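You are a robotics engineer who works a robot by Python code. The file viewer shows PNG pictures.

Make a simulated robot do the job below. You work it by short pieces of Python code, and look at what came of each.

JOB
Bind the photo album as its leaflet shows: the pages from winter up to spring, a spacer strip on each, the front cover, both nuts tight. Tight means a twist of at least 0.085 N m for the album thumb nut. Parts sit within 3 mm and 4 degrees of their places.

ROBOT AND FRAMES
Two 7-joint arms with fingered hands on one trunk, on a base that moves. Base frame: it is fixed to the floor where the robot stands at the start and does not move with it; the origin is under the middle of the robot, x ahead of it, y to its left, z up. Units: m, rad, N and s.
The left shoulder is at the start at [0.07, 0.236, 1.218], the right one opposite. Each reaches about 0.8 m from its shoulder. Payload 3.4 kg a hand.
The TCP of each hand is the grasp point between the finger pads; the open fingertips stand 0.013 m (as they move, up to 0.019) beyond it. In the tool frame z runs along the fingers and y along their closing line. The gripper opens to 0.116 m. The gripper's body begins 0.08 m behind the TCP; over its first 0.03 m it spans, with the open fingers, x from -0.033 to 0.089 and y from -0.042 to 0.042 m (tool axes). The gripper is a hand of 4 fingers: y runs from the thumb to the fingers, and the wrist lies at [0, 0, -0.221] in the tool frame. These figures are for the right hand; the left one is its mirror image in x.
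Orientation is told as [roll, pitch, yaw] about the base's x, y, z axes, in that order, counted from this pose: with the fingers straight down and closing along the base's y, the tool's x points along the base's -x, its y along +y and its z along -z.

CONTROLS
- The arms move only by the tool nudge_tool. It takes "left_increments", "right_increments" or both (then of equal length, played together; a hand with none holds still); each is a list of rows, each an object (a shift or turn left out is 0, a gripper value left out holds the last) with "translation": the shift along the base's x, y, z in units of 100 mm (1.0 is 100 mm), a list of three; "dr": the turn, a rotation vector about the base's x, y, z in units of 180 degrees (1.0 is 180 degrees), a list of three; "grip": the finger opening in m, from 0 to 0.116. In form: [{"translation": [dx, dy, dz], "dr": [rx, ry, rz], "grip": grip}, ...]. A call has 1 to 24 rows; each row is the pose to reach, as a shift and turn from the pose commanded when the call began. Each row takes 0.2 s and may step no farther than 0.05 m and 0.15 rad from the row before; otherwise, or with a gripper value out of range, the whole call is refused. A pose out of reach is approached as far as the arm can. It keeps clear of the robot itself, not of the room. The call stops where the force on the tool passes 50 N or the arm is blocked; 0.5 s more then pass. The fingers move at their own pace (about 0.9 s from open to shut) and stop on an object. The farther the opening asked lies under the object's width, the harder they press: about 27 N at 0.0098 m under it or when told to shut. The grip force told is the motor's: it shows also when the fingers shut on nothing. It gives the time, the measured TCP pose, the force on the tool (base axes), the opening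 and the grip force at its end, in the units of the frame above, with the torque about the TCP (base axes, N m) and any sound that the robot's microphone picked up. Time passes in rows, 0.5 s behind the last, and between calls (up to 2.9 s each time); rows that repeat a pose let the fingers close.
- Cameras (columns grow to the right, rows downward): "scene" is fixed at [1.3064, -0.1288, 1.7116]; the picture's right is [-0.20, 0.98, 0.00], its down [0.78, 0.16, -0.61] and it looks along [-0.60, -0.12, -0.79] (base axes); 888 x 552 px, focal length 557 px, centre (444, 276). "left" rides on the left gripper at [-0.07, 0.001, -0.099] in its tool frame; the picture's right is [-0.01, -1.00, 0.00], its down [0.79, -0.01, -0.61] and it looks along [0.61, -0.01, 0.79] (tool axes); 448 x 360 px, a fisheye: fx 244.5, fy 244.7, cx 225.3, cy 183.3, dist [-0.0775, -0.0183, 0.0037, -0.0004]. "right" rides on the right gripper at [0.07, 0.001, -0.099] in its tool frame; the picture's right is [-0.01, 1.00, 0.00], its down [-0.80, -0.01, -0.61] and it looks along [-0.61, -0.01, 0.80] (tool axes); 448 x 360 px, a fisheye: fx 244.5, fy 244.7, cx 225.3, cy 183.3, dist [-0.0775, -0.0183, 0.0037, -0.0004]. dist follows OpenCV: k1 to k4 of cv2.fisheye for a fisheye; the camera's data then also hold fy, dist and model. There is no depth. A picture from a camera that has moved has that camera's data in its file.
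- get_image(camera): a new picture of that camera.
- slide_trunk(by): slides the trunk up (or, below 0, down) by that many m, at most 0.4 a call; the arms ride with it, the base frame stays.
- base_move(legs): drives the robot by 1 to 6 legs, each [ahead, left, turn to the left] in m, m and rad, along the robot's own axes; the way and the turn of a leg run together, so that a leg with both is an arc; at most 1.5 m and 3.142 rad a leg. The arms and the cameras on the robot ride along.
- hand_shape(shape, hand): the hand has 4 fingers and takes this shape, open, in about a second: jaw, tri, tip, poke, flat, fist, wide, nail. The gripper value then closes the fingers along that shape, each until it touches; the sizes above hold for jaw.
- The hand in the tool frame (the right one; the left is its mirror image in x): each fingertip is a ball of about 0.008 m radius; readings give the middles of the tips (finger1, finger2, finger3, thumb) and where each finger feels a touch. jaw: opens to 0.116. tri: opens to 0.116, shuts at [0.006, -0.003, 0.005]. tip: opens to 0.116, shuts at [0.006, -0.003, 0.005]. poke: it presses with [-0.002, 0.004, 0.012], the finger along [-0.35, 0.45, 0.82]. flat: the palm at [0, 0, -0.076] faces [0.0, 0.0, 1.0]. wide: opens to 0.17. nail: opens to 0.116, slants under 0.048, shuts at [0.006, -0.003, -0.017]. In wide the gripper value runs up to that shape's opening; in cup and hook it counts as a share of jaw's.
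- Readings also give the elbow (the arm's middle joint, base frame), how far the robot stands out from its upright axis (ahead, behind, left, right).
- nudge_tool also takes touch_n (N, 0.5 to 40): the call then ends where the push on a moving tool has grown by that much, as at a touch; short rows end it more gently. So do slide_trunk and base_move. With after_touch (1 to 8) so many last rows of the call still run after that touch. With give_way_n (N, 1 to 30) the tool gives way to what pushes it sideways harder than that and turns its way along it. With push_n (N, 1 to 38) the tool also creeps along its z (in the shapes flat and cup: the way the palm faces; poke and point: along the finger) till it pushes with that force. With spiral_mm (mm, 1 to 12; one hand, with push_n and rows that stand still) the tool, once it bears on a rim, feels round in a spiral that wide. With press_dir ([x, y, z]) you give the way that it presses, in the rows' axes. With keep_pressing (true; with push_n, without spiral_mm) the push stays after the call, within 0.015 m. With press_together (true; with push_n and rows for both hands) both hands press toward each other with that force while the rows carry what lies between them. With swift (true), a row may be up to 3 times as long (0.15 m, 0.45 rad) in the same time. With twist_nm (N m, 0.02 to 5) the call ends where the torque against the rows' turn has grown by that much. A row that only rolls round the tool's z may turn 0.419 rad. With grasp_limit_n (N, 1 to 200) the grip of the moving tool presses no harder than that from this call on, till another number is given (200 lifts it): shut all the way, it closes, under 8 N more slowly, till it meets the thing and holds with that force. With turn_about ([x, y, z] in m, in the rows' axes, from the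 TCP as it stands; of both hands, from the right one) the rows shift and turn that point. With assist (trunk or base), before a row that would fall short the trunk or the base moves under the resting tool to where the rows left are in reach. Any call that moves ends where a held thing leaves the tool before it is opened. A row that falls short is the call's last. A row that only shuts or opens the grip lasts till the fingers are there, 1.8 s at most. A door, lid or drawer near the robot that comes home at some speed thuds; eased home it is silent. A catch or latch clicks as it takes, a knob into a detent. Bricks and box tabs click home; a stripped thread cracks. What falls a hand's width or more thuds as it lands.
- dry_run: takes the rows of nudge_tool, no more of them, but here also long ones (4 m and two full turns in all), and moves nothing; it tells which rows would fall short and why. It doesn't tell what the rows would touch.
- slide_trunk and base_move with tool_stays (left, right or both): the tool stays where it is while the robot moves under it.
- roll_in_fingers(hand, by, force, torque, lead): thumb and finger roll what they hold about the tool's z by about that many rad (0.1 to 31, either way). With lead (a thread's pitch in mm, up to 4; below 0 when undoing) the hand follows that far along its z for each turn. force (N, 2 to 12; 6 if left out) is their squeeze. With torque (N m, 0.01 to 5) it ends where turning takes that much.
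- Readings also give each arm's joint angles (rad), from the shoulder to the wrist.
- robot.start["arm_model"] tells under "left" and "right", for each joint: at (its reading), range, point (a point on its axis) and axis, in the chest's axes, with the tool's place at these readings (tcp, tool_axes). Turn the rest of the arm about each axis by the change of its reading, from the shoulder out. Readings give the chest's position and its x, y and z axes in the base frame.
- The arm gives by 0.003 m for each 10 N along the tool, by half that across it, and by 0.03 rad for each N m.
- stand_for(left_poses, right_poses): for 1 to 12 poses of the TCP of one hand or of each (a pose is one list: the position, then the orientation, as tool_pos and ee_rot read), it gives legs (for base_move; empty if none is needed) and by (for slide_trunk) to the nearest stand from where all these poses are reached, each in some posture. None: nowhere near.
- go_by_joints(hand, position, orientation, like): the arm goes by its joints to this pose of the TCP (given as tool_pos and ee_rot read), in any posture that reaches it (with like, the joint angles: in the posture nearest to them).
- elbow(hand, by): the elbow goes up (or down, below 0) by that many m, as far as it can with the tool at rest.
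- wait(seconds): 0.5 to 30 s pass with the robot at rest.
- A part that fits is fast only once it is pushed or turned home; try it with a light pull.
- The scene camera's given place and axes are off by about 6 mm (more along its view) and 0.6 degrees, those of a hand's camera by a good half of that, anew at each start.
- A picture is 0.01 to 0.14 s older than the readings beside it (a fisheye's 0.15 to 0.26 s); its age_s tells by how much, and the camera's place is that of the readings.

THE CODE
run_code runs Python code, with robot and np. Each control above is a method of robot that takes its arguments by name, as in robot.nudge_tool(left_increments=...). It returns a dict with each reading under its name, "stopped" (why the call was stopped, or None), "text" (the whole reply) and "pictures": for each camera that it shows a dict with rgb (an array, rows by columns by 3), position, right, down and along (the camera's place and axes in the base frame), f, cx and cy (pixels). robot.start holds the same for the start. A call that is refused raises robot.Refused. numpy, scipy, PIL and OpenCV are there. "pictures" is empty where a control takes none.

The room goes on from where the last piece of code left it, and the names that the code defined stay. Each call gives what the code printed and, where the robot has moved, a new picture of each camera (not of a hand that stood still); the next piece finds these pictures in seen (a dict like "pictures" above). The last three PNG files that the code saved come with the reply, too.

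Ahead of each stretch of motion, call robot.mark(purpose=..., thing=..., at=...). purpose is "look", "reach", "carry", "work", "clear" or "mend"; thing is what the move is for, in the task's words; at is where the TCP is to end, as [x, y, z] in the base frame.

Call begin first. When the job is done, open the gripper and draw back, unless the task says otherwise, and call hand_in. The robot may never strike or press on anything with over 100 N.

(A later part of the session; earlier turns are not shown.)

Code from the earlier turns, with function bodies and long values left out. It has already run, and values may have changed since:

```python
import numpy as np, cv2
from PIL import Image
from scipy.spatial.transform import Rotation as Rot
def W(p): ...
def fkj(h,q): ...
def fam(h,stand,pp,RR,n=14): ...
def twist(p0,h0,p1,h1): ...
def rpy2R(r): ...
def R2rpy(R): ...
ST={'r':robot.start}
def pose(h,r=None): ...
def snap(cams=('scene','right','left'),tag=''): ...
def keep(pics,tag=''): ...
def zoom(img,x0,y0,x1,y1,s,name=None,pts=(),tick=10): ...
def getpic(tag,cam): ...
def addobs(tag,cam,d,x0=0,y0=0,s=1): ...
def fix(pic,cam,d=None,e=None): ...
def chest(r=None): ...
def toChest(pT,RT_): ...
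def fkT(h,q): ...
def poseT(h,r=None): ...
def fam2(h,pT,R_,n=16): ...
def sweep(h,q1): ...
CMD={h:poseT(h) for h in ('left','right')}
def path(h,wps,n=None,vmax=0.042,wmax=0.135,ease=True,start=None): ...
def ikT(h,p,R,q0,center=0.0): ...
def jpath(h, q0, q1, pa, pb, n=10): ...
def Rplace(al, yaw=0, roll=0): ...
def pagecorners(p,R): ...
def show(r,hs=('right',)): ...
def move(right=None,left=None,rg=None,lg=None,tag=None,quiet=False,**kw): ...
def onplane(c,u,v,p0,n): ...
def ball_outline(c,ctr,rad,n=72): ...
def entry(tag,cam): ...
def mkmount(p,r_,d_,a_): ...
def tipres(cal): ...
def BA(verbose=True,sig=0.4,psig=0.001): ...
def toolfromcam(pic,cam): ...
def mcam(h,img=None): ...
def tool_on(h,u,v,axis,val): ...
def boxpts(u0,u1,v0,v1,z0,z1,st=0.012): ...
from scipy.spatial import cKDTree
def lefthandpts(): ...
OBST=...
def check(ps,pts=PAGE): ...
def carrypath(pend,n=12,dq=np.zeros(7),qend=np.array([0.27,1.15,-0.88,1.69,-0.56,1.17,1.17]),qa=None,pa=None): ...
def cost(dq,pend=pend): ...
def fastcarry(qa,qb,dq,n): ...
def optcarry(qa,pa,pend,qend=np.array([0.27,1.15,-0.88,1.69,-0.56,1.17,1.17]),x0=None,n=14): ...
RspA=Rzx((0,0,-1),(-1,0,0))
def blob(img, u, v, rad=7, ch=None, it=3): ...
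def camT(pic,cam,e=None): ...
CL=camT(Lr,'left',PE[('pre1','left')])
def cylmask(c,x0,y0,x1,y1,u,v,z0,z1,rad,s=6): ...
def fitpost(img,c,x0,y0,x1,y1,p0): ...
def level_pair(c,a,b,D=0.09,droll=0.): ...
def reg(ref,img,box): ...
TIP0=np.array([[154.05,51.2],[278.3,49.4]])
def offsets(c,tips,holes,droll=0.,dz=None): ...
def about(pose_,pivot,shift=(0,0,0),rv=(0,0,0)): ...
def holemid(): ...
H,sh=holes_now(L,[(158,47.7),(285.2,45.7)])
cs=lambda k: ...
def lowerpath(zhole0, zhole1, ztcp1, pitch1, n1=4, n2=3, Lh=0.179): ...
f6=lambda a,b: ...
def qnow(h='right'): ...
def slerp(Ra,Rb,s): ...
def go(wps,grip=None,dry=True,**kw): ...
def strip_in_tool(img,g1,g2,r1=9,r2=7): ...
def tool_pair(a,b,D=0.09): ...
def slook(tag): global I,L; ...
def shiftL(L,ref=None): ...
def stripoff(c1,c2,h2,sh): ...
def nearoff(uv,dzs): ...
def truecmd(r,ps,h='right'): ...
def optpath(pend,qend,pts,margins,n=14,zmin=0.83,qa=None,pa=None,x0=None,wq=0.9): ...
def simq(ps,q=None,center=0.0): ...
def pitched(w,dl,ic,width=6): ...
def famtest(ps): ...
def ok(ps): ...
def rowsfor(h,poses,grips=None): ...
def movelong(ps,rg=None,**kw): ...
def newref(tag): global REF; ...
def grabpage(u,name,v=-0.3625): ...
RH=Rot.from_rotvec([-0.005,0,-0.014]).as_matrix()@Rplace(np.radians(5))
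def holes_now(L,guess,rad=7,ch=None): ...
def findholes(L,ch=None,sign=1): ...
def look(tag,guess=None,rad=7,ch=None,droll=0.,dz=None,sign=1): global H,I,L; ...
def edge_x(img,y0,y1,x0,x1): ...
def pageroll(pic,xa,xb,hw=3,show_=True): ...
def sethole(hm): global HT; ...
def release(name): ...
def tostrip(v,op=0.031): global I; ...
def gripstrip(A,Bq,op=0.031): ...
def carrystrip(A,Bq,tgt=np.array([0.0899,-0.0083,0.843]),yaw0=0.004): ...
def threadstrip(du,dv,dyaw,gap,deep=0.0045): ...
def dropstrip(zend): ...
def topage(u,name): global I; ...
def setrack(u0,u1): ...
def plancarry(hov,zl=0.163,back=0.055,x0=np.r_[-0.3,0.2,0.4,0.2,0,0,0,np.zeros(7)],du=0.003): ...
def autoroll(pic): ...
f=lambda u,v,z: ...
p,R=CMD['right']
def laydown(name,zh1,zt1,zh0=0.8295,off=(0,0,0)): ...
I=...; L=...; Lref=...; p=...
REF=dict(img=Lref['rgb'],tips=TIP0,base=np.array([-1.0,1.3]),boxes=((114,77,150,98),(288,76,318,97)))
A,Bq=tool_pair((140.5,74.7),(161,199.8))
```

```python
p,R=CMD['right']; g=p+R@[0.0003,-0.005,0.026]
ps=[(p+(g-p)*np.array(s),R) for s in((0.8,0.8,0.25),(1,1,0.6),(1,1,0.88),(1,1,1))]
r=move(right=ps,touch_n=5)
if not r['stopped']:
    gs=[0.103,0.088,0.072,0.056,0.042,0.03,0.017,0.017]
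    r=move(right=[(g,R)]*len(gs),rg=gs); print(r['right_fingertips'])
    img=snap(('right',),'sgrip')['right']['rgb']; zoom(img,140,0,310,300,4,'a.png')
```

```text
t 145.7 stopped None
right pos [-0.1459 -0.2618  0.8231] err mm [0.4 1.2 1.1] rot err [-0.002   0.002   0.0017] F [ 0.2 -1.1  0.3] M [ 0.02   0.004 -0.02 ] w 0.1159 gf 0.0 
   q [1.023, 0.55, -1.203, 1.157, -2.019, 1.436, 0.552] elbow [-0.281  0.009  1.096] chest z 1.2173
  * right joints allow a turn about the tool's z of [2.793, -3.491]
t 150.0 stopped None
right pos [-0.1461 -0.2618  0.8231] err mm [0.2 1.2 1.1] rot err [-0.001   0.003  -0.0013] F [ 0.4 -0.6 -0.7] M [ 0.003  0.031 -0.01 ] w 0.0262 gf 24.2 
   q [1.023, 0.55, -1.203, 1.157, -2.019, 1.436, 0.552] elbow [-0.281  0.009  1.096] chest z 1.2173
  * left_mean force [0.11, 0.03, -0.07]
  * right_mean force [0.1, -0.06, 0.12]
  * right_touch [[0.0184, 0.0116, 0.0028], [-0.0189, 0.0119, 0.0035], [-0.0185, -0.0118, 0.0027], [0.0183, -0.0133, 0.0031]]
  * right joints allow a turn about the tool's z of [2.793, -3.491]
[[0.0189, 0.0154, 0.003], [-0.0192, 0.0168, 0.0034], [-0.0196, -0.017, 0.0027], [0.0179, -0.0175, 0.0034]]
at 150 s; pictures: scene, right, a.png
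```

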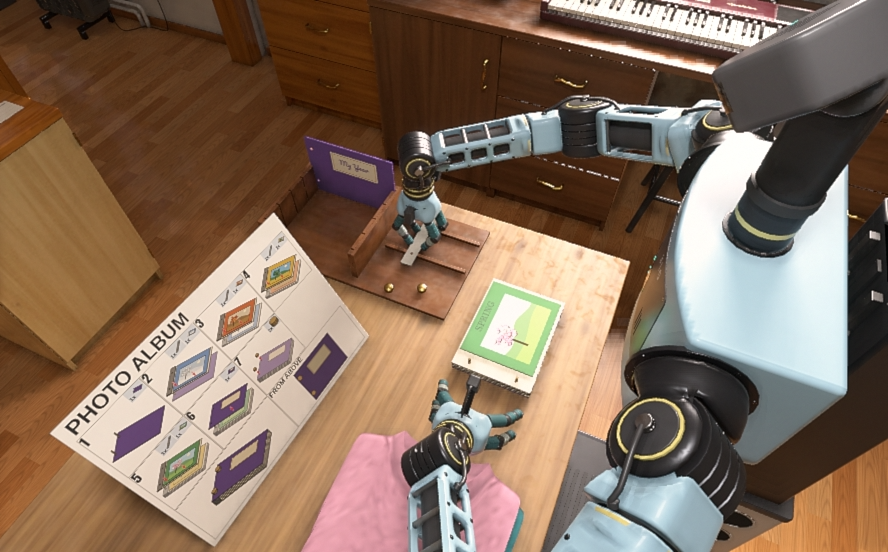

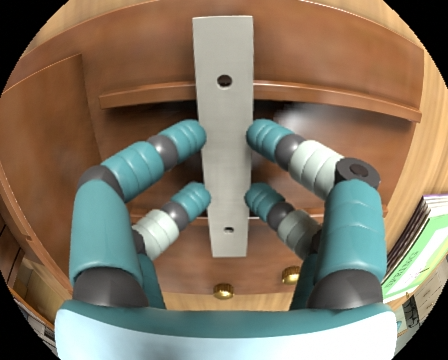

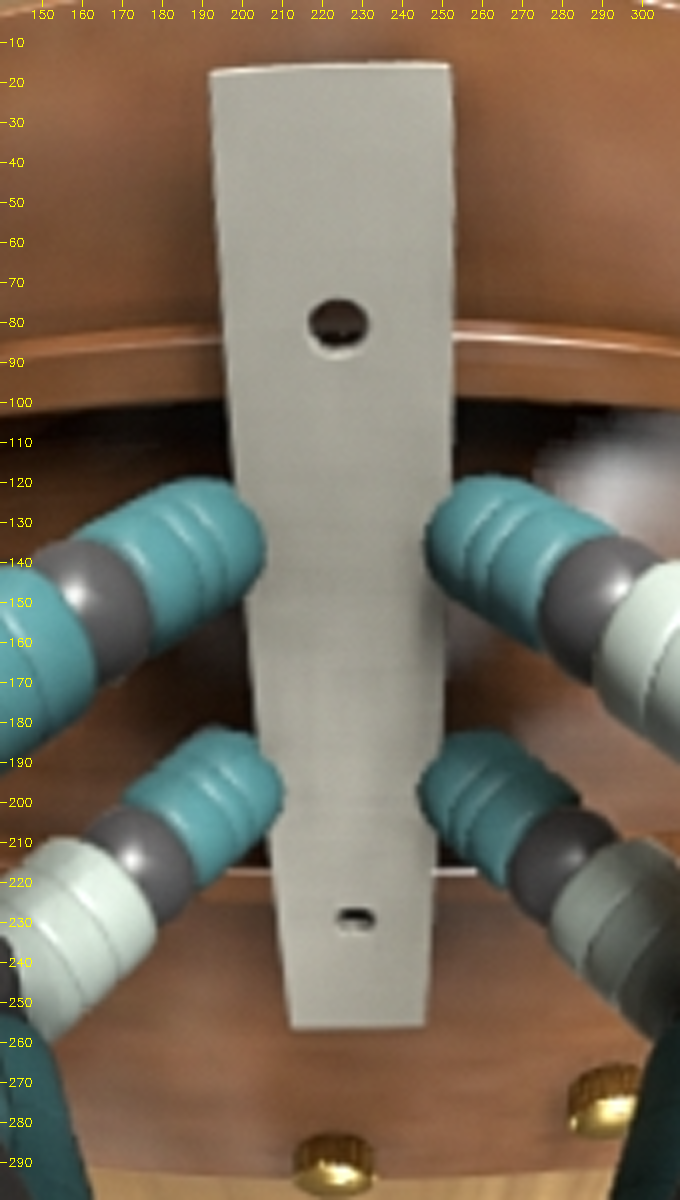

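```python
A,Bq=tool_pair((224.1,81.0),(228.3,229.4)); print(A,Bq)
r=carrystrip(A,Bq,tgt=np.array([0.0894,-0.0091,0.842]),yaw0=0.0); slook('s1b'); print([reg(REF['img'],L['rgb'],b) for b in REF['boxes']])
```

```text
[ 0.0448 -0.0012  0.0035] [-0.0452  0.0008  0.0035]
in hand [-0.0002 -0.0002  0.0035] -0.021689491904931125 hover [ 0.0887 -0.0095  0.8435]
t 153.9 stopped None
right pos [ 0.09   -0.0062  0.8437] err mm [1.2 3.3 0.2] rot err [0.0011 0.003  0.0036] F [-0.2 -0.8  0.8] M [-0.026  0.025  0.02 ] w 0.0257 gf 23.9 
   q [0.988, 0.307, -1.567, 1.95, -2.152, 1.614, 0.075] elbow [-0.211  0.002  1.069] chest z 1.2161
  * right_touch [[0.0182, 0.0111, 0.0034], [-0.0198, 0.0117, 0.0028], [-0.0178, -0.0124, 0.0031], [0.0174, -0.0128, 0.0027]]
  * right joints allow a turn about the tool's z of [3.316, -3.142]
[array([-0.1767, -0.031 ]), array([-0.5982, -0.152 ])]
at 154 s; pictures: scene, right, a.png
```

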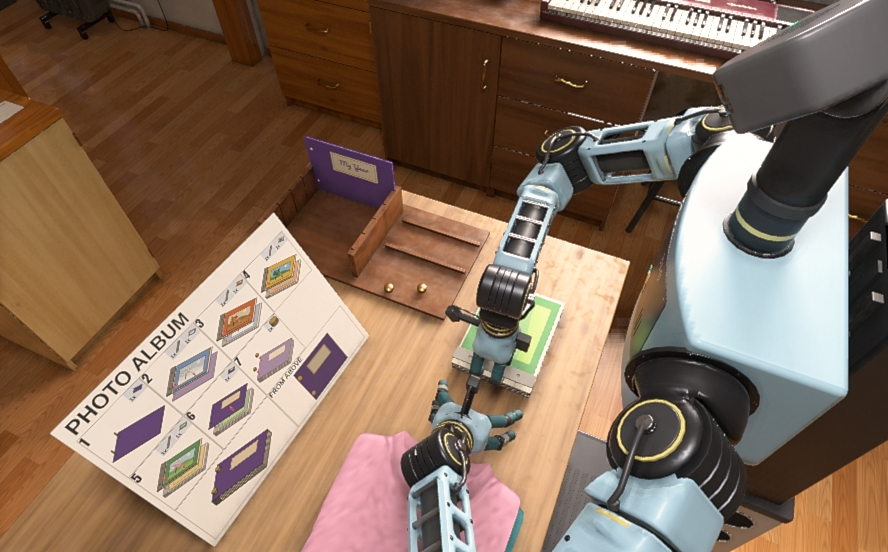

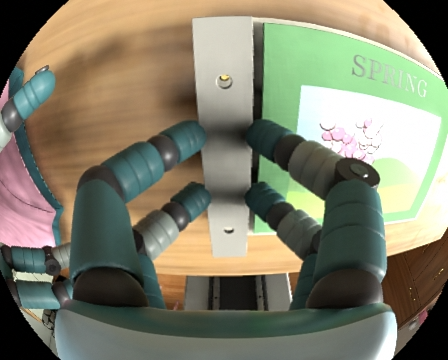

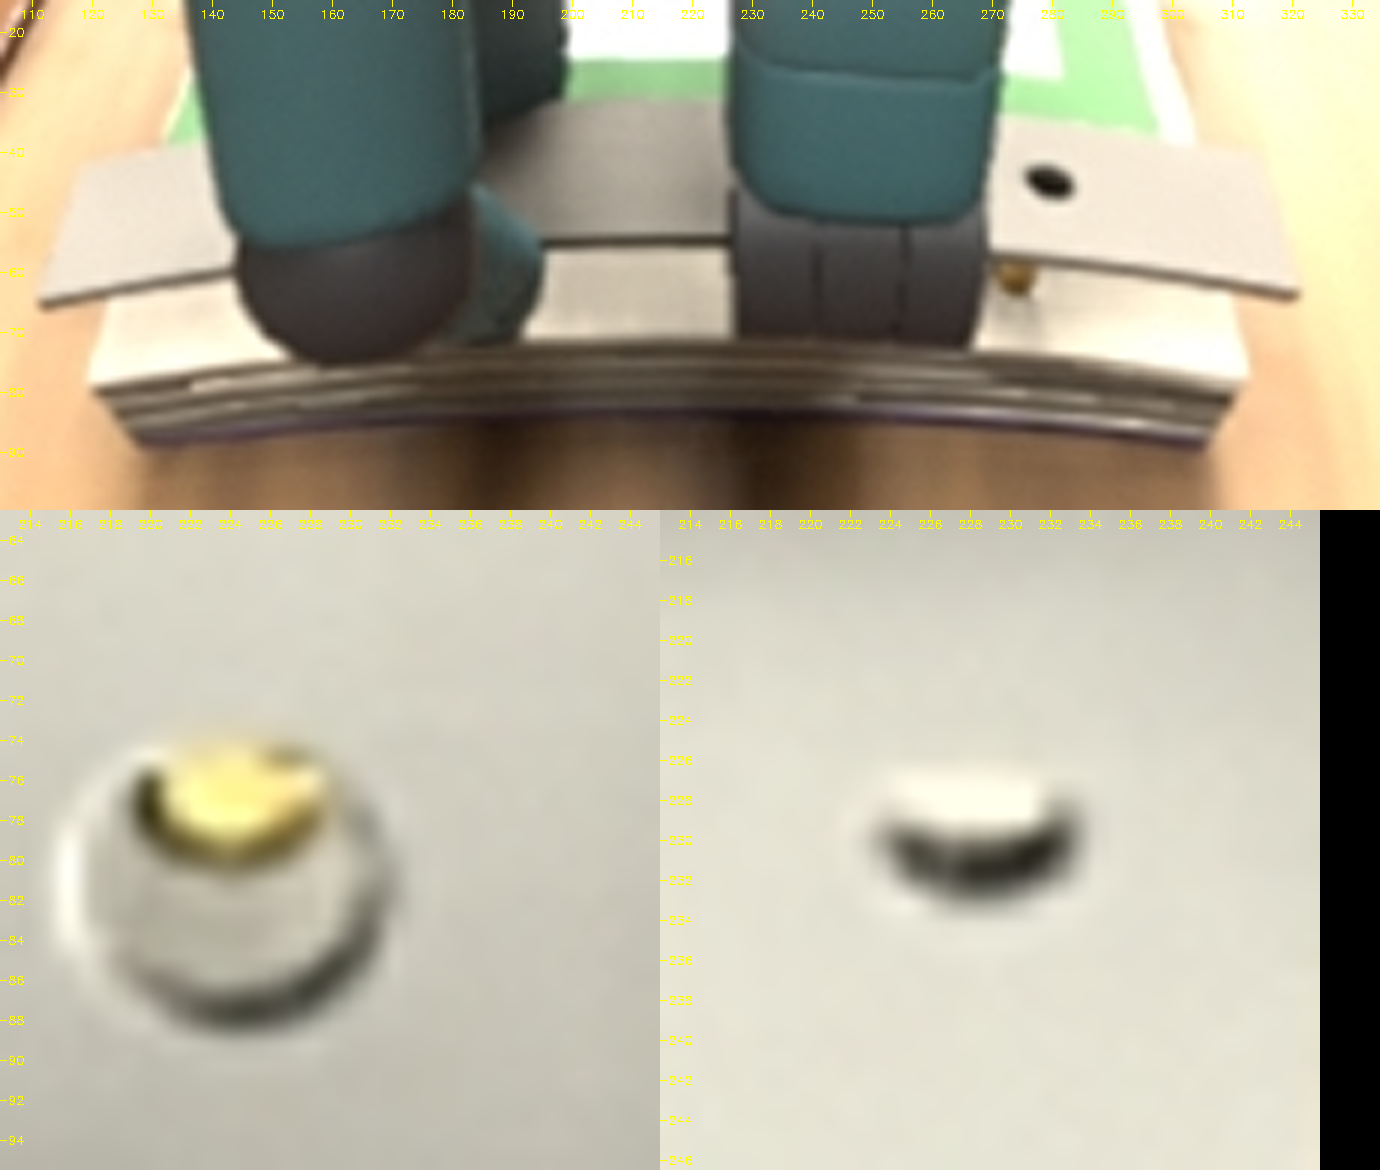

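```python
sh2=REF['base']+np.mean([reg(REF['img'],L['rgb'],b) for b in REF['boxes']],0)
dzs=stripoff((111.0,64.8),(321.3,63.2),(279.5,44.9),sh2)
A,Bq=tool_pair((224.0,81.6),(228.3,229.3)); nearoff((224.0,75.6),dzs)
```

```text
by corners mid [-0.74  0.46  6.68] yaw -0.0062
hole2-tip2 [-0.57  0.75  6.68]
hole1-tip1 (table axes) [-0.04  1.39  6.68]
at 154 s; pictures: none, as the robot has not moved
```

```python
r=threadstrip(0.0006,-0.0004,0.0,0.0037,deep=0.0025)
slook('s1c')
```

```text
t 155.7 stopped None
right pos [ 0.0916 -0.0072  0.8364] err mm [2.3 2.7 2.1] rot err [0.0011 0.003  0.0036] F [-0.1  0.3  0.2] M [ 0.047  0.021 -0.02 ] w 0.0255 gf 23.3 
   q [0.979, 0.307, -1.58, 1.929, -2.166, 1.595, 0.065] elbow [-0.216  0.002  1.068] chest z 1.2161
  * right_touch [[0.0177, 0.011, 0.0037], [-0.0194, 0.0117, 0.0019], [-0.0183, -0.0124, 0.0033], [0.0184, -0.0129, 0.0029]]
  * right joints allow a turn about the tool's z of [3.491, -3.316]
at 156 s; pictures: scene, right, a.png
```

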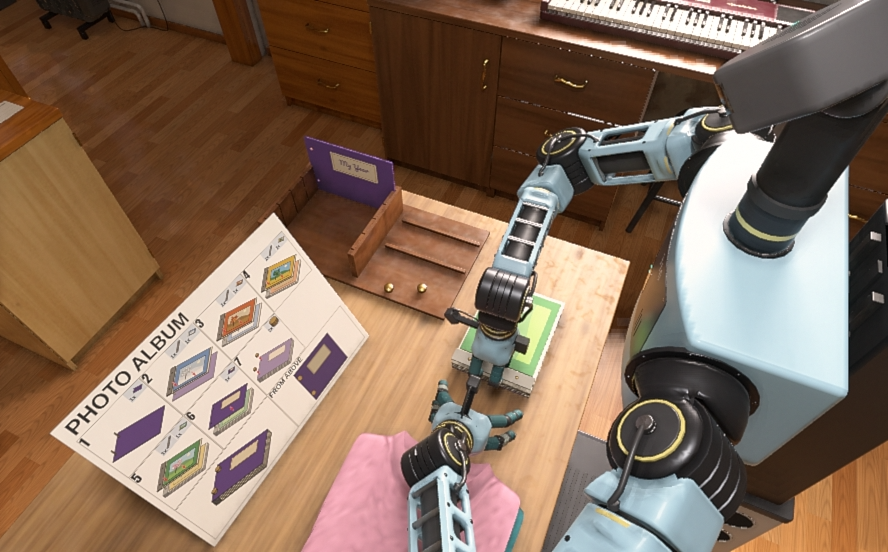

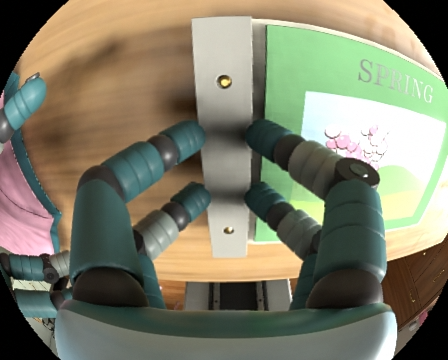

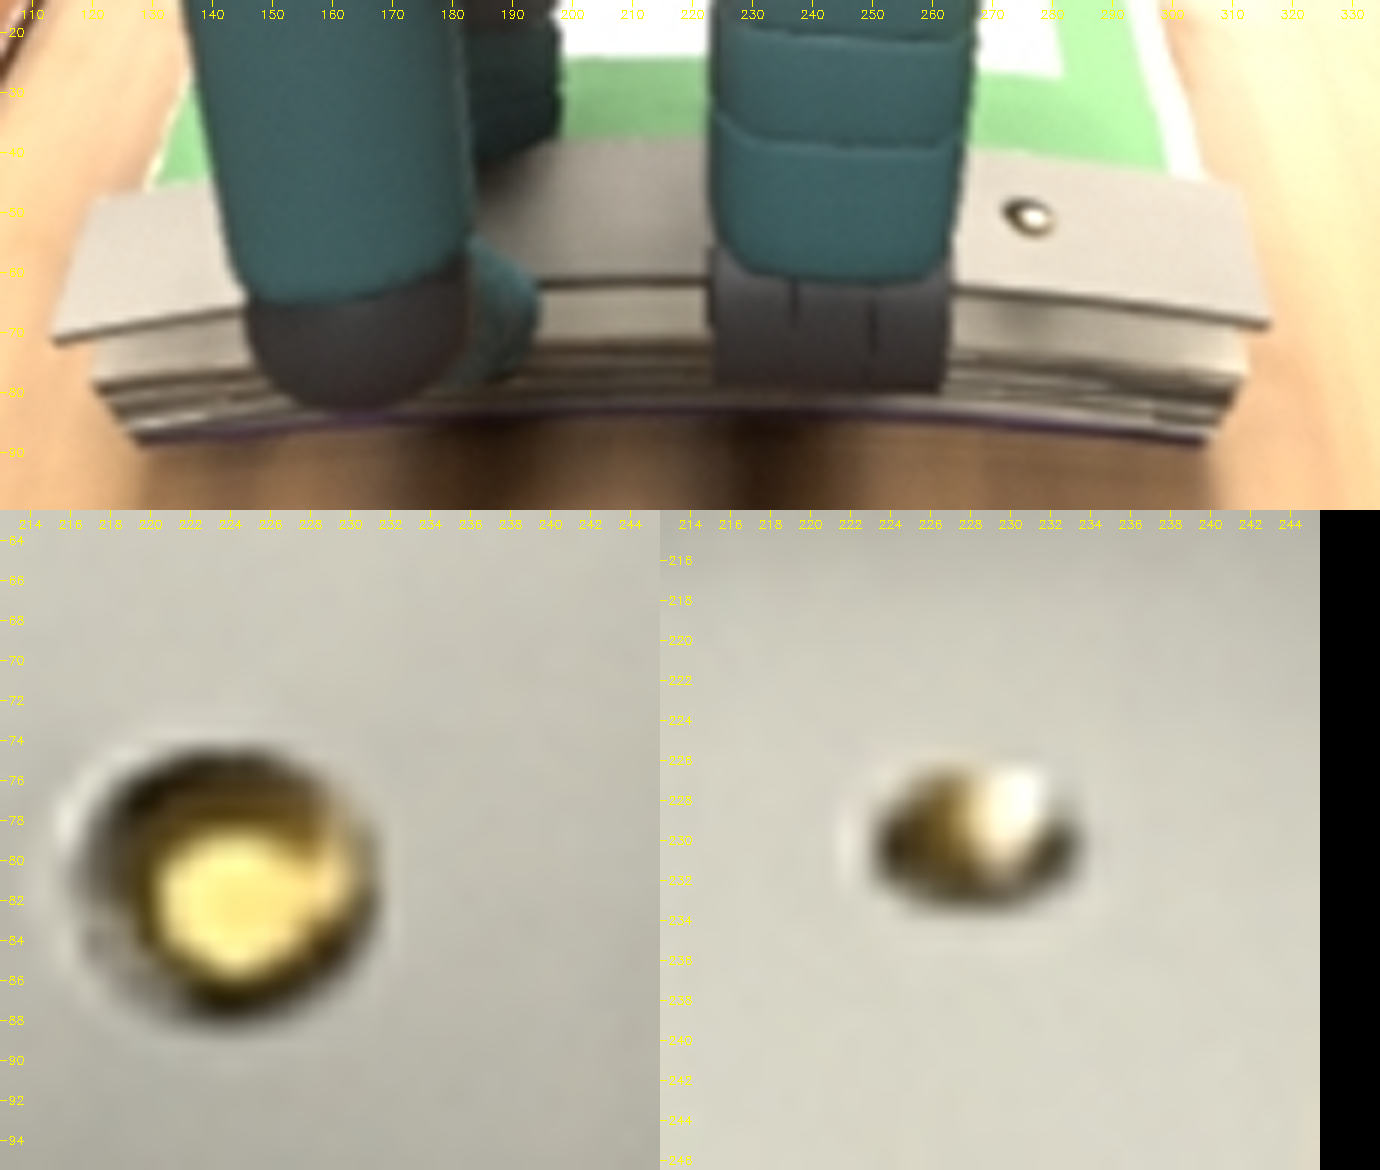

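```python
dropstrip(CMD['right'][0][2]-0.0025)
slook('s1d'); Image.open('a.png').save('c.png')
r=topage(-0.1985,'front cover')
Lref=newref('ref5'); zoom(Lref['rgb'],110,20,330,100,7,'c.png')
```

```text
t 156.4 stopped None
right pos [ 0.0915 -0.0081  0.8342] err mm [2.2 1.8 2.4] rot err [0.0001 0.003  0.0015] F [0.1 0.3 3.7] M [ 0.015  0.024 -0.06 ] w 0.0255 gf 23.5 
   q [0.977, 0.304, -1.581, 1.922, -2.168, 1.593, 0.065] elbow [-0.214  0.003  1.065] chest z 1.2162
  * right_touch [[0.0178, 0.0114, 0.0026], [-0.0179, 0.0122, 0.0038], [-0.0182, -0.0113, 0.0034], [0.0182, -0.013, 0.0036]]
  * right joints allow a turn about the tool's z of [3.491, -3.316]
t 158.3 stopped None
right pos [ 0.0855 -0.0102  0.8636] err mm [1.2 2.7 1.6] rot err [0.0001 0.004  0.0035] F [0.9 0.6 0.4] M [-0.008 -0.012 -0.01 ] w 0.031 gf 0.0 
   q [1.018, 0.325, -1.536, 1.984, -2.112, 1.648, 0.077] elbow [-0.219  0.002  1.076] chest z 1.2161
  * right joints allow a turn about the tool's z of [3.316, -3.142]
qb [ 0.5   0.99 -1.11  1.76 -0.81 -0.76  0.37] 0.0
9 {'leaf': 0.14810737581831593, 'rack': 0.023920361653400456, 'wall': 0.02470651885662035, 'left': 0.05810508424461116, 'album': 0.031410290555896406}
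ok ['ok', 'ok', 'ok']
t 163.7 stopped None
right pos [-0.1977 -0.3023  0.9214] err mm [0.8 2.7 0.4] rot err [-0.0008  0.0001  0.0055] F [-0.4 -0.8  0.6] M [-0.027 -0.016  0.02 ] w 0.0145 gf 0.1 
   q [0.098, 0.763, -0.555, 1.777, -0.817, -0.539, 0.016] elbow [-0.337  0.182  1.01 ] chest z 1.217
  * right joints allow a turn about the tool's z of [4.363, -3.491]
at 164 s; pictures: scene, right, a.png, b.png, c.png
```

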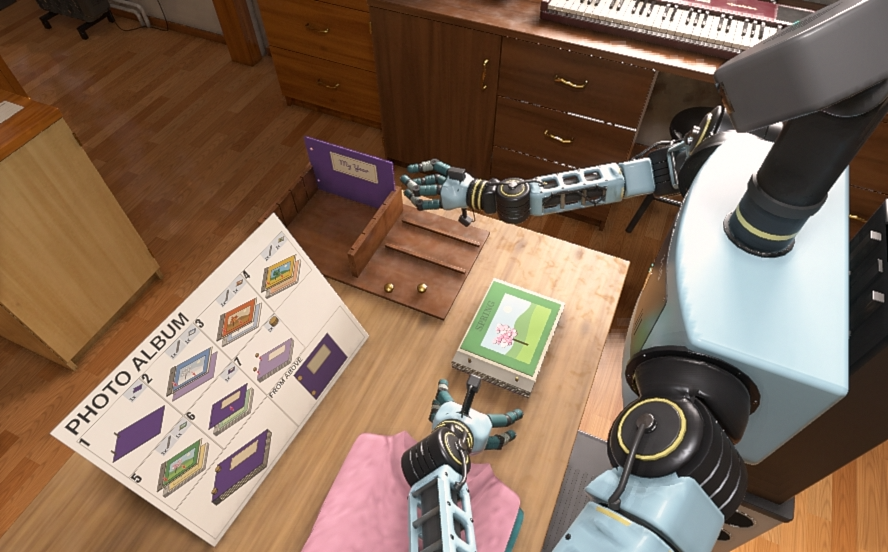

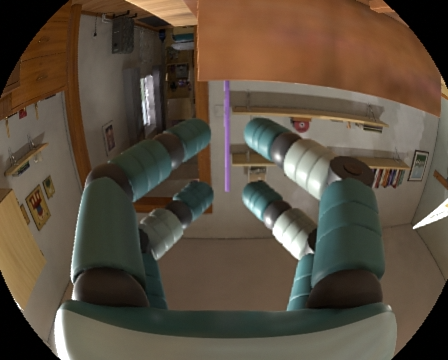

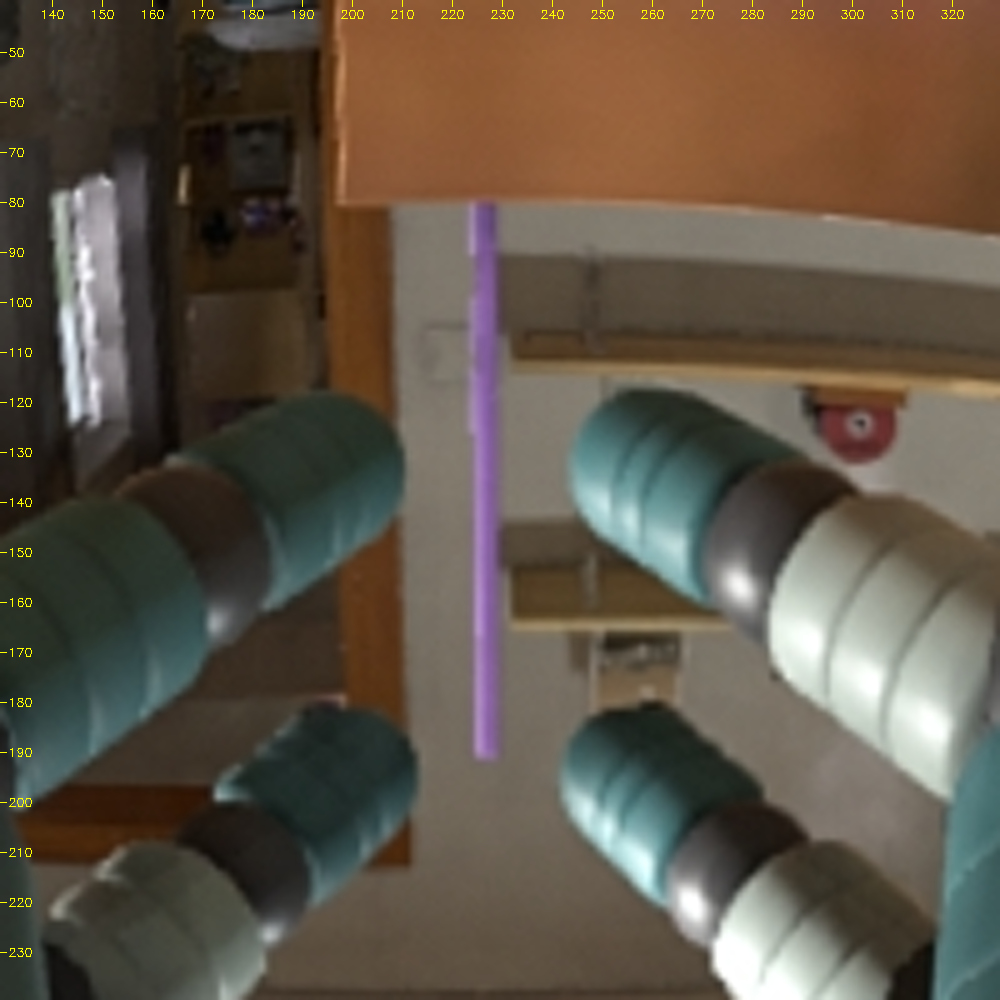

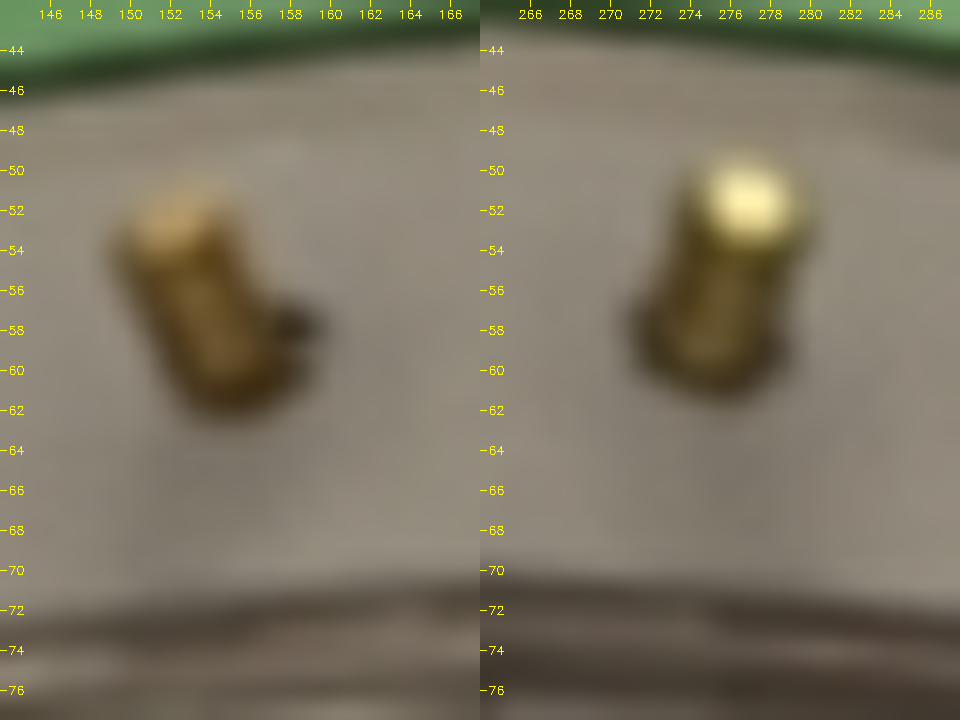

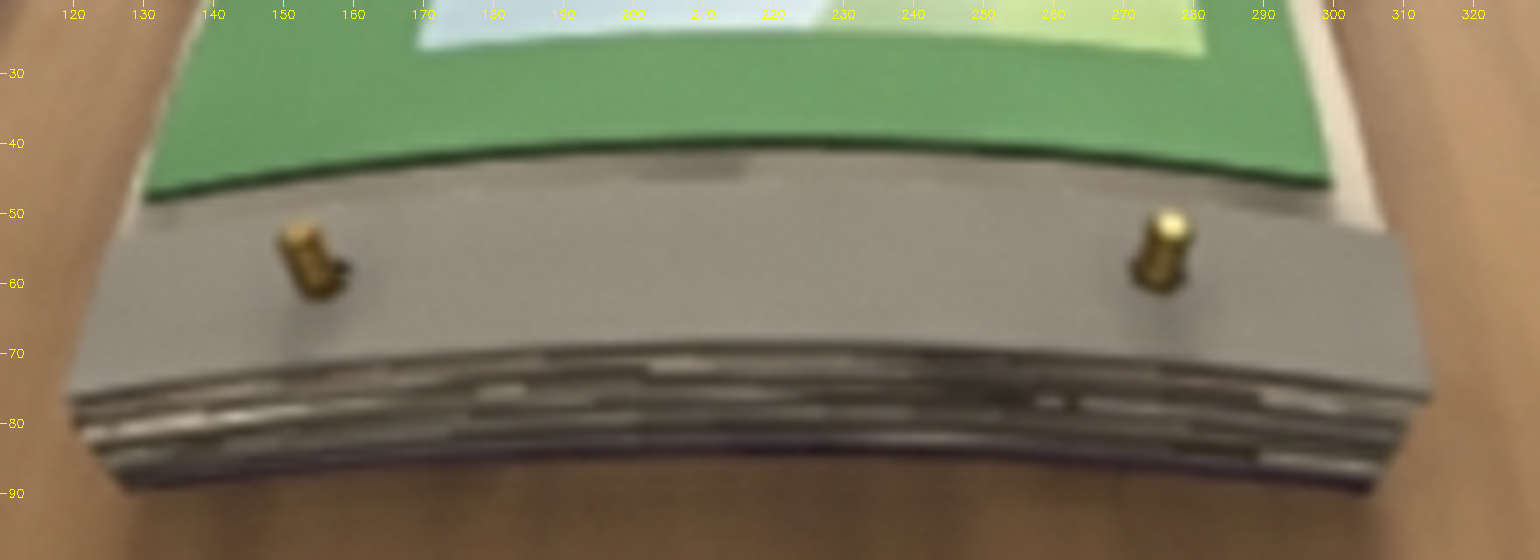

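```python
REF=dict(img=Lref['rgb'],tips=TIP0,base=np.array([-1.6,1.95]),boxes=((116,81,160,97),(280,80,318,96)))
r=grabpage(-0.1985,'cover')
OBST['rack']=cKDTree(np.array([[9,9,9.]]))
hov=(np.array([-0.0888,-0.0394,0.882]),Rot.from_rotvec([0.016,0,-0.006]).as_matrix()@RH)
ps=plancarry(hov,zl=0.12,back=0.05,du=0.0)
```

```text
t 166.2 stopped None
right pos [-0.1969 -0.3602  0.9155] err mm [1.6 2.3 1.5] rot err [-0.0009  0.0024  0.0016] F [-0.5 -0.4 -0.2] M [-0.07  -0.006  0.01 ] w 0.0002 gf 26.6 
   q [0.288, 0.635, -0.593, 1.525, -0.813, -0.435, -0.016] elbow [-0.31   0.137  1.006] chest z 1.2169
  * left_mean force [-0.03, -0.15, -0.26]
  * right_mean force [-0.47, -0.18, -0.09]
  * right_touch [[0.019, 0.0019, 0.0036], [-0.0197, 0.0017, 0.0043], [-0.0191, -0.0014, 0.0039], [0.018, -0.001, 0.0036]]
  * right joints allow a turn about the tool's z of [4.363, -4.014]
qb [ 0.04  0.93 -0.55  1.52 -0.69  1.37  1.18] 0.0
[[-0.193, -0.299, 1.028], [-0.185, -0.283, 1.023], [-0.175, -0.266, 1.018], [-0.163, -0.247, 1.012], [-0.152, -0.228, 1.005], [-0.143, -0.208, 0.996], [-0.137, -0.188, 0.986], [-0.133, -0.167, 0.974], [-0.131, -0.146, 0.961], [-0.128, -0.125, 0.947], [-0.123, -0.104, 0.931], [-0.114, -0.083, 0.915], [-0.102, -0.061, 0.898], [-0.089, -0.039, 0.882]]
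{'leaf': 0.061, 'rack': 15.004, 'wall': 0.038, 'left': 0.046, 'album': 0.033} (np.float64(0.031724795496094305), 0.11896942230861789) ok [ 0.19  1.03 -0.81  1.52 -0.53  1.3   1.07  0.  ]
at 166 s; pictures: scene, right
```

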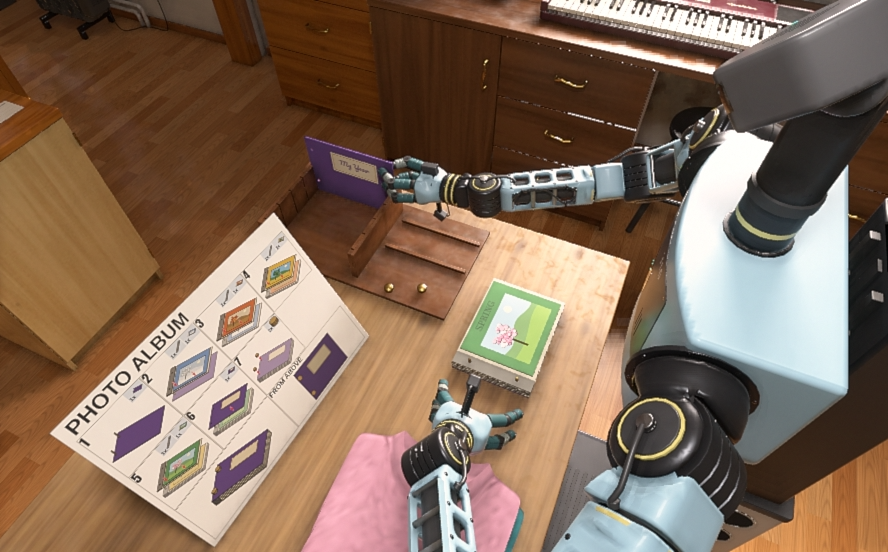

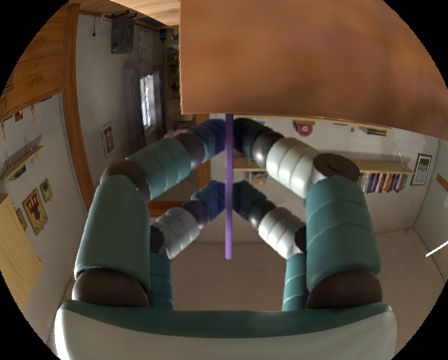

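```python
robot.mark(purpose='carry',thing='front cover',at=W(hov[0]).tolist())
r=move(right=ps)
I=snap(('left','right','scene'),tag='cover1'); L=I['left']
zoom(L['rgb'],110,15,330,110,7,'a.png'); zoom(I['right']['rgb'],170,10,290,200,6,'b.png')
```

```text
t 171.6 stopped None
right pos [-0.0884 -0.0383  0.8827] err mm [0.4 1.1 0.7] rot err [0.0036 0.0031 0.0004] F [ 0.5 -0.2 -1.2] M [-0.037  0.074 -0.01 ] w 0.0002 gf 27.5 
   q [0.173, 1.044, -0.796, 1.55, -0.529, 1.283, 1.075] elbow [-0.386  0.18   1.068] chest z 1.2169
  * right_touch [[0.0193, 0.0021, 0.0041], [-0.0194, 0.0023, 0.0042], [-0.0187, -0.0004, 0.0036], [0.0182, -0.0017, 0.0033]]
  * right joints allow a turn about the tool's z of [2.094, -4.363]
at 172 s; pictures: scene, right, a.png, b.png
```

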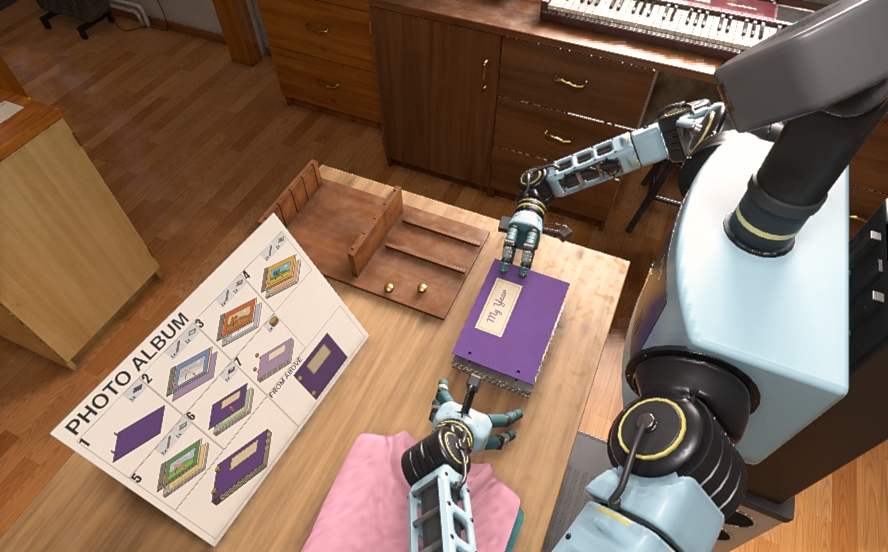

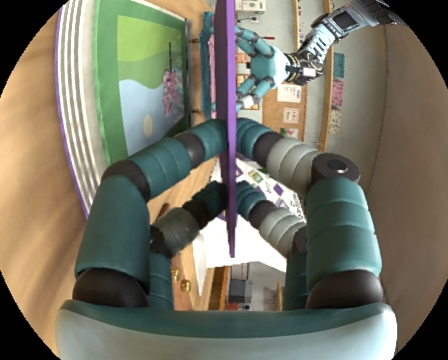

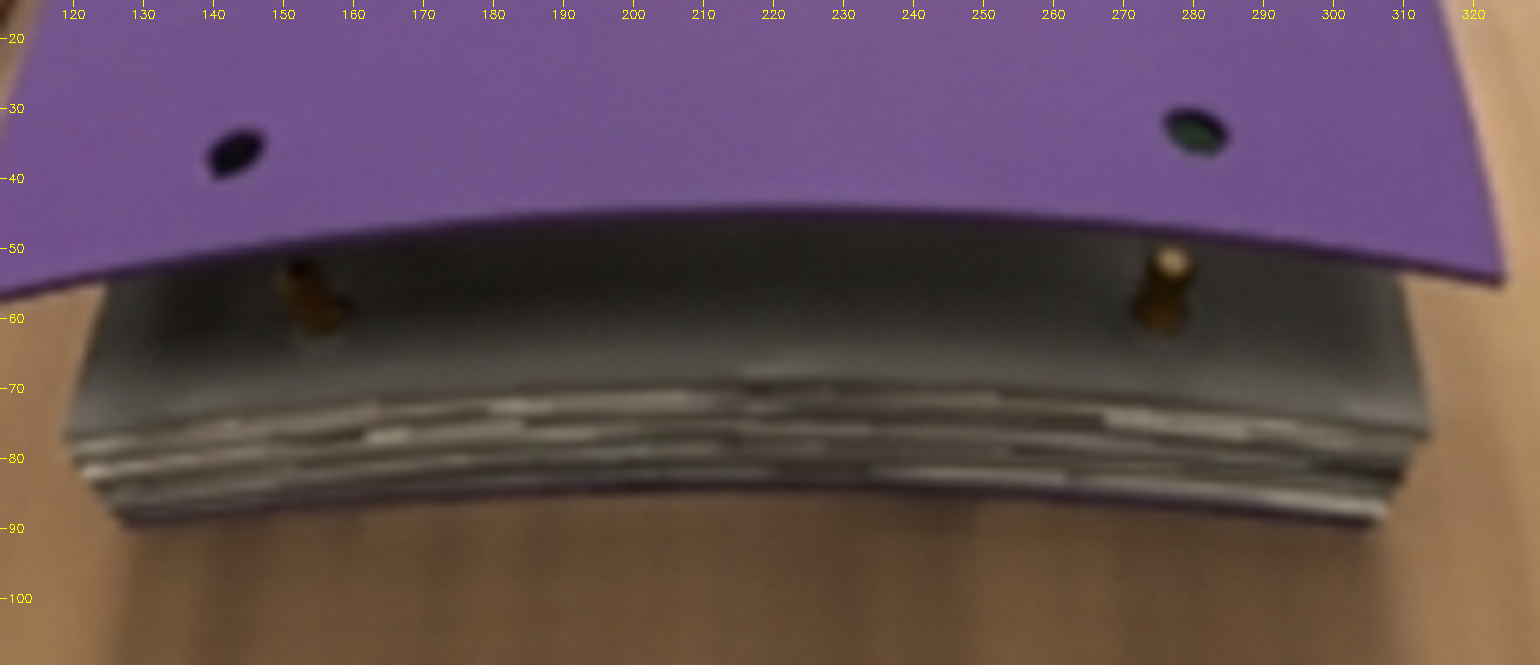

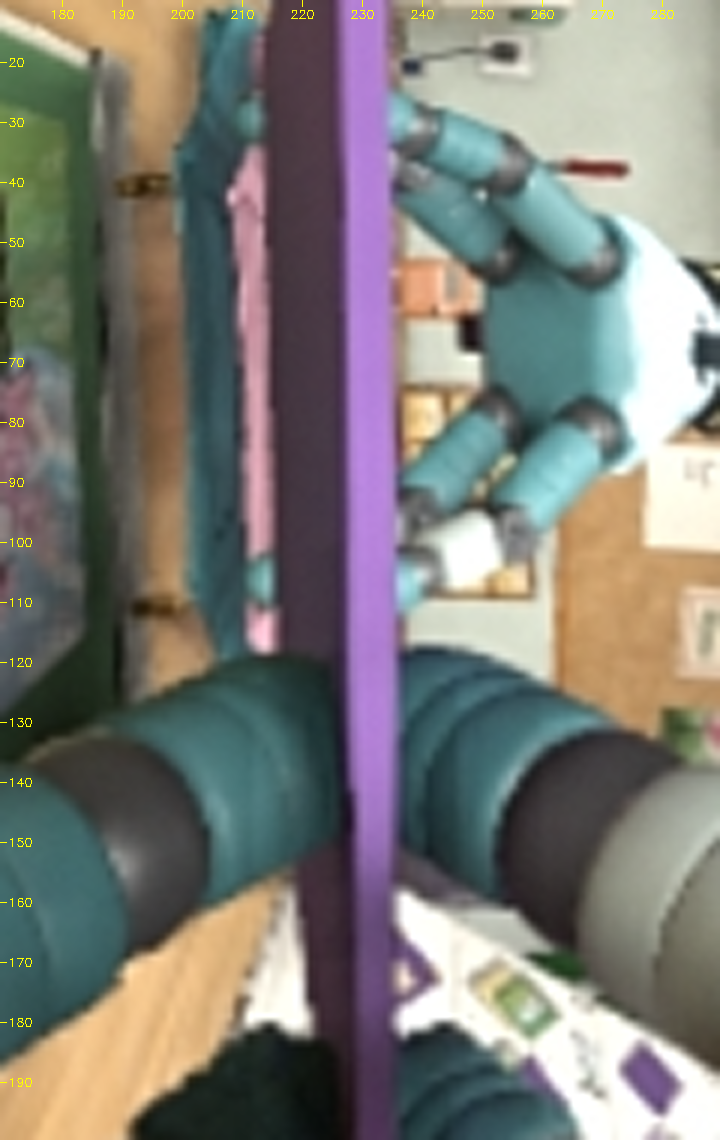

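```python
d,yaw,hm=look('cover1',guess=np.array([[143.2,36.5],[280.4,33.2]]),rad=8,ch=2)
ro=autoroll(I['right']); print('roll',ro, ST['sh'])
if d is not None: d,yaw,hm=offsets(CL,TIP0,H-ST['sh'],droll=0.09*ro); print(H)
```

```text
no measure matmul: Input operand 1 does not have enough dimensions (has 0, gufunc core with signature (n?,k),(k,m?)->(n?,m?) requires 1)
edge px [213.58 210.38 212.69 210.37 210.78] z [0.8486 0.8443 0.8467 0.8434 0.8434] roll 0.0691
roll 0.06905687717899003 [-1.217   2.1957]
at 172 s; pictures: a.png
```

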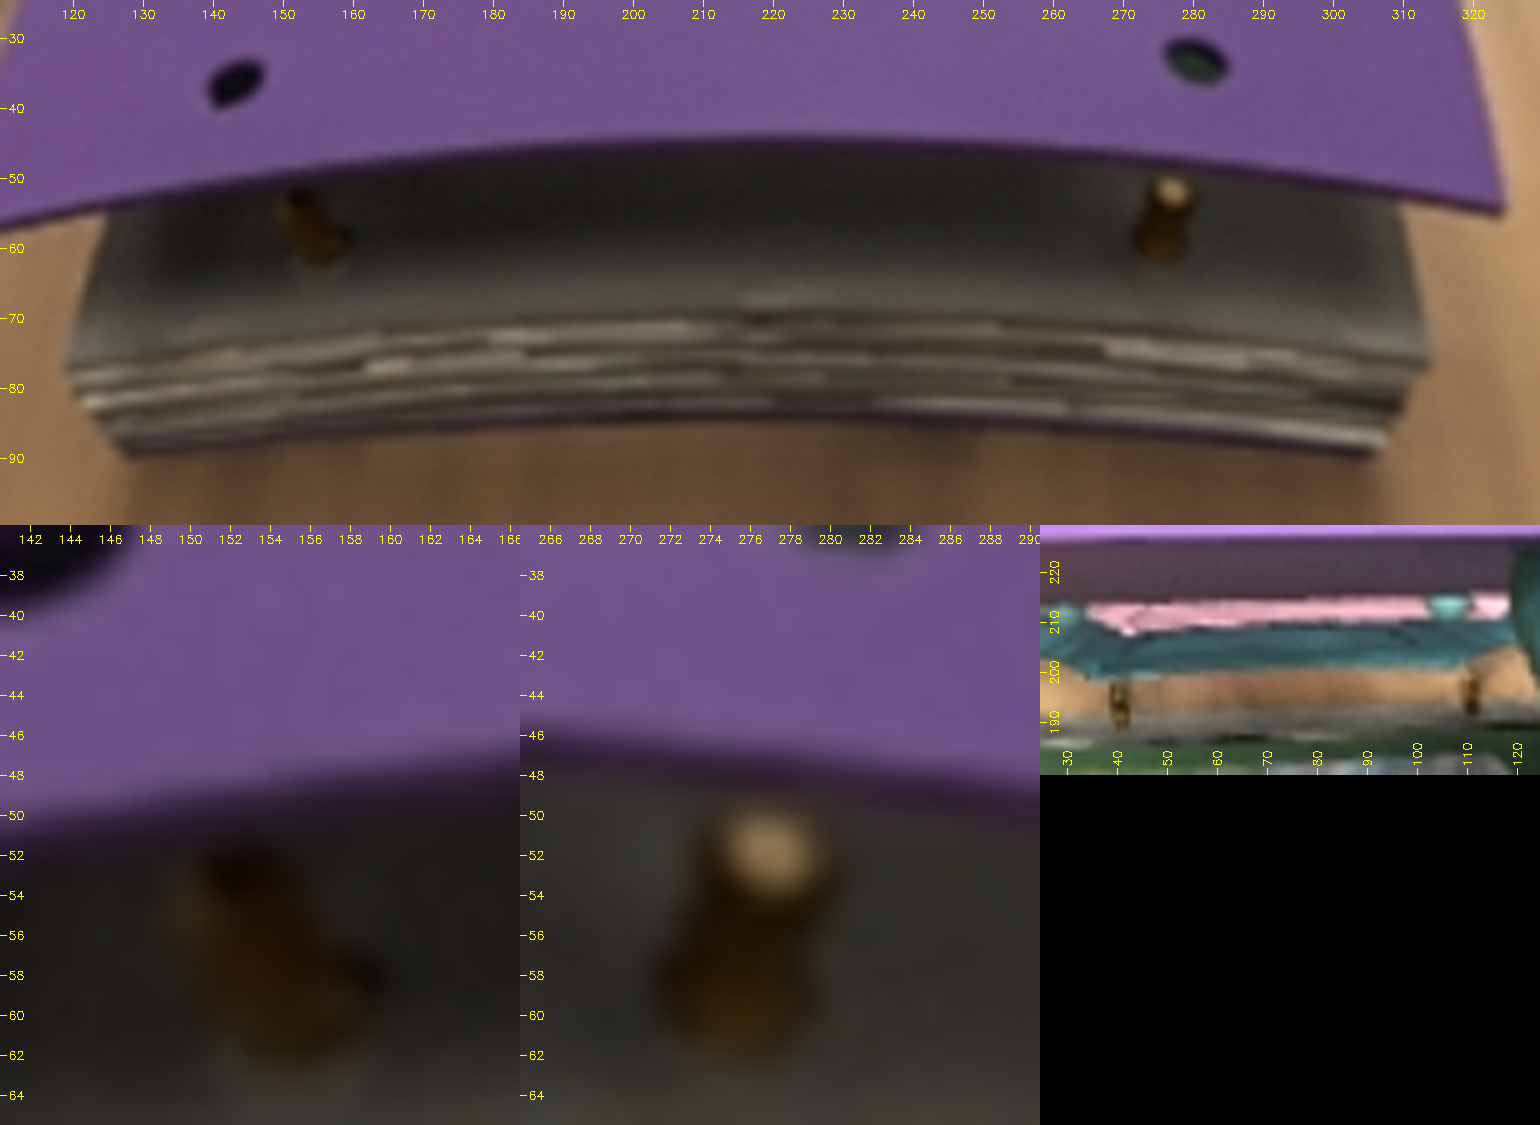

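```python
H,sh=holes_now(L,np.array([[143.2,36.5],[280.4,33.2]]),8,[0.3,0,0.7]); ST['sh']=sh; print(sh)
ro=pageroll(I['right'],213.5,214.5,2)
for dr in (0,0.09*ro):
    d,yaw,hm=offsets(CL,TIP0,H-sh,droll=dr)
print(TIP0, TIP0+sh)
```

```text
holes [array([143.15,  36.46]), array([280.48,  33.27])] [array([5.4, 8.5]), array([6.1, 9.3])] shift [[0.03, 0.36], [-0.02, 0.39]]
[-1.5942  2.3224]
edge px [213.58 214.36 214.19 214.9  214.96] z [0.8486 0.8491 0.8485 0.8489 0.8486] roll 0.0011
tips [ 0.0898 -0.0503  0.832 ] [0.0893 0.0397 0.832 ] 
holes-tips mm [ 0.4  -1.42 22.25] [ 0.36 -1.42 22.25] mid [ 0.38 -1.42 22.25] yaw 0.0005
tips [ 0.0898 -0.0503  0.832 ] [0.0893 0.0397 0.832 ] 
holes-tips mm [ 0.36 -1.44 22.21] [ 0.42 -1.44 22.31] mid [ 0.39 -1.44 22.26] yaw -0.0006
[[154.05  51.2 ]
 [278.3   49.4 ]] [[152.4558  53.5224]
 [276.7058  51.7224]]
at 172 s; pictures: none, as the robot has not moved
```

```python
sethole(hm)
tg=about(CMD['right'],holemid(),(0.0001,0.0018,-0.0168),(0,0,0))
r=move(right=path('right',[tg],n=3))
d,yaw,hm=look('cover2',guess=np.array([[150.5,49.5],[277.7,47.3]]),rad=7,ch=[0.3,0,0.7])
```

```text
t 173.3 stopped None
right pos [-0.0878 -0.0365  0.8652] err mm [ 0.9  1.1 -0. ] rot err [0.0013 0.0059 0.0005] F [-0.2  1.3 -1.1] M [-0.003  0.061  0.03 ] w 0.0002 gf 27.0 
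   q [0.175, 1.007, -0.812, 1.494, -0.548, 1.297, 1.049] elbow [-0.378  0.18   1.058] chest z 1.2169
  * right_touch [[0.0185, 0.0021, 0.0041], [-0.0193, 0.0021, 0.0037], [-0.019, -0.0001, 0.004], [0.0175, -0.0008, 0.0039]]
  * right joints allow a turn about the tool's z of [2.094, -4.363]
holes [array([153.69,  50.69]), array([280.73,  49.08])] [array([5.7, 7.9]), array([5.8, 8.2])] shift [[0.07, 0.36], [-0.02, 0.4]]
tips [ 0.0898 -0.0503  0.832 ] [0.0893 0.0397 0.832 ] 
holes-tips mm [0.83 2.11 4.35] [0.44 2.1  4.35] mid [0.64 2.11 4.35] yaw 0.0043
at 173 s; pictures: scene, right, a.png
```

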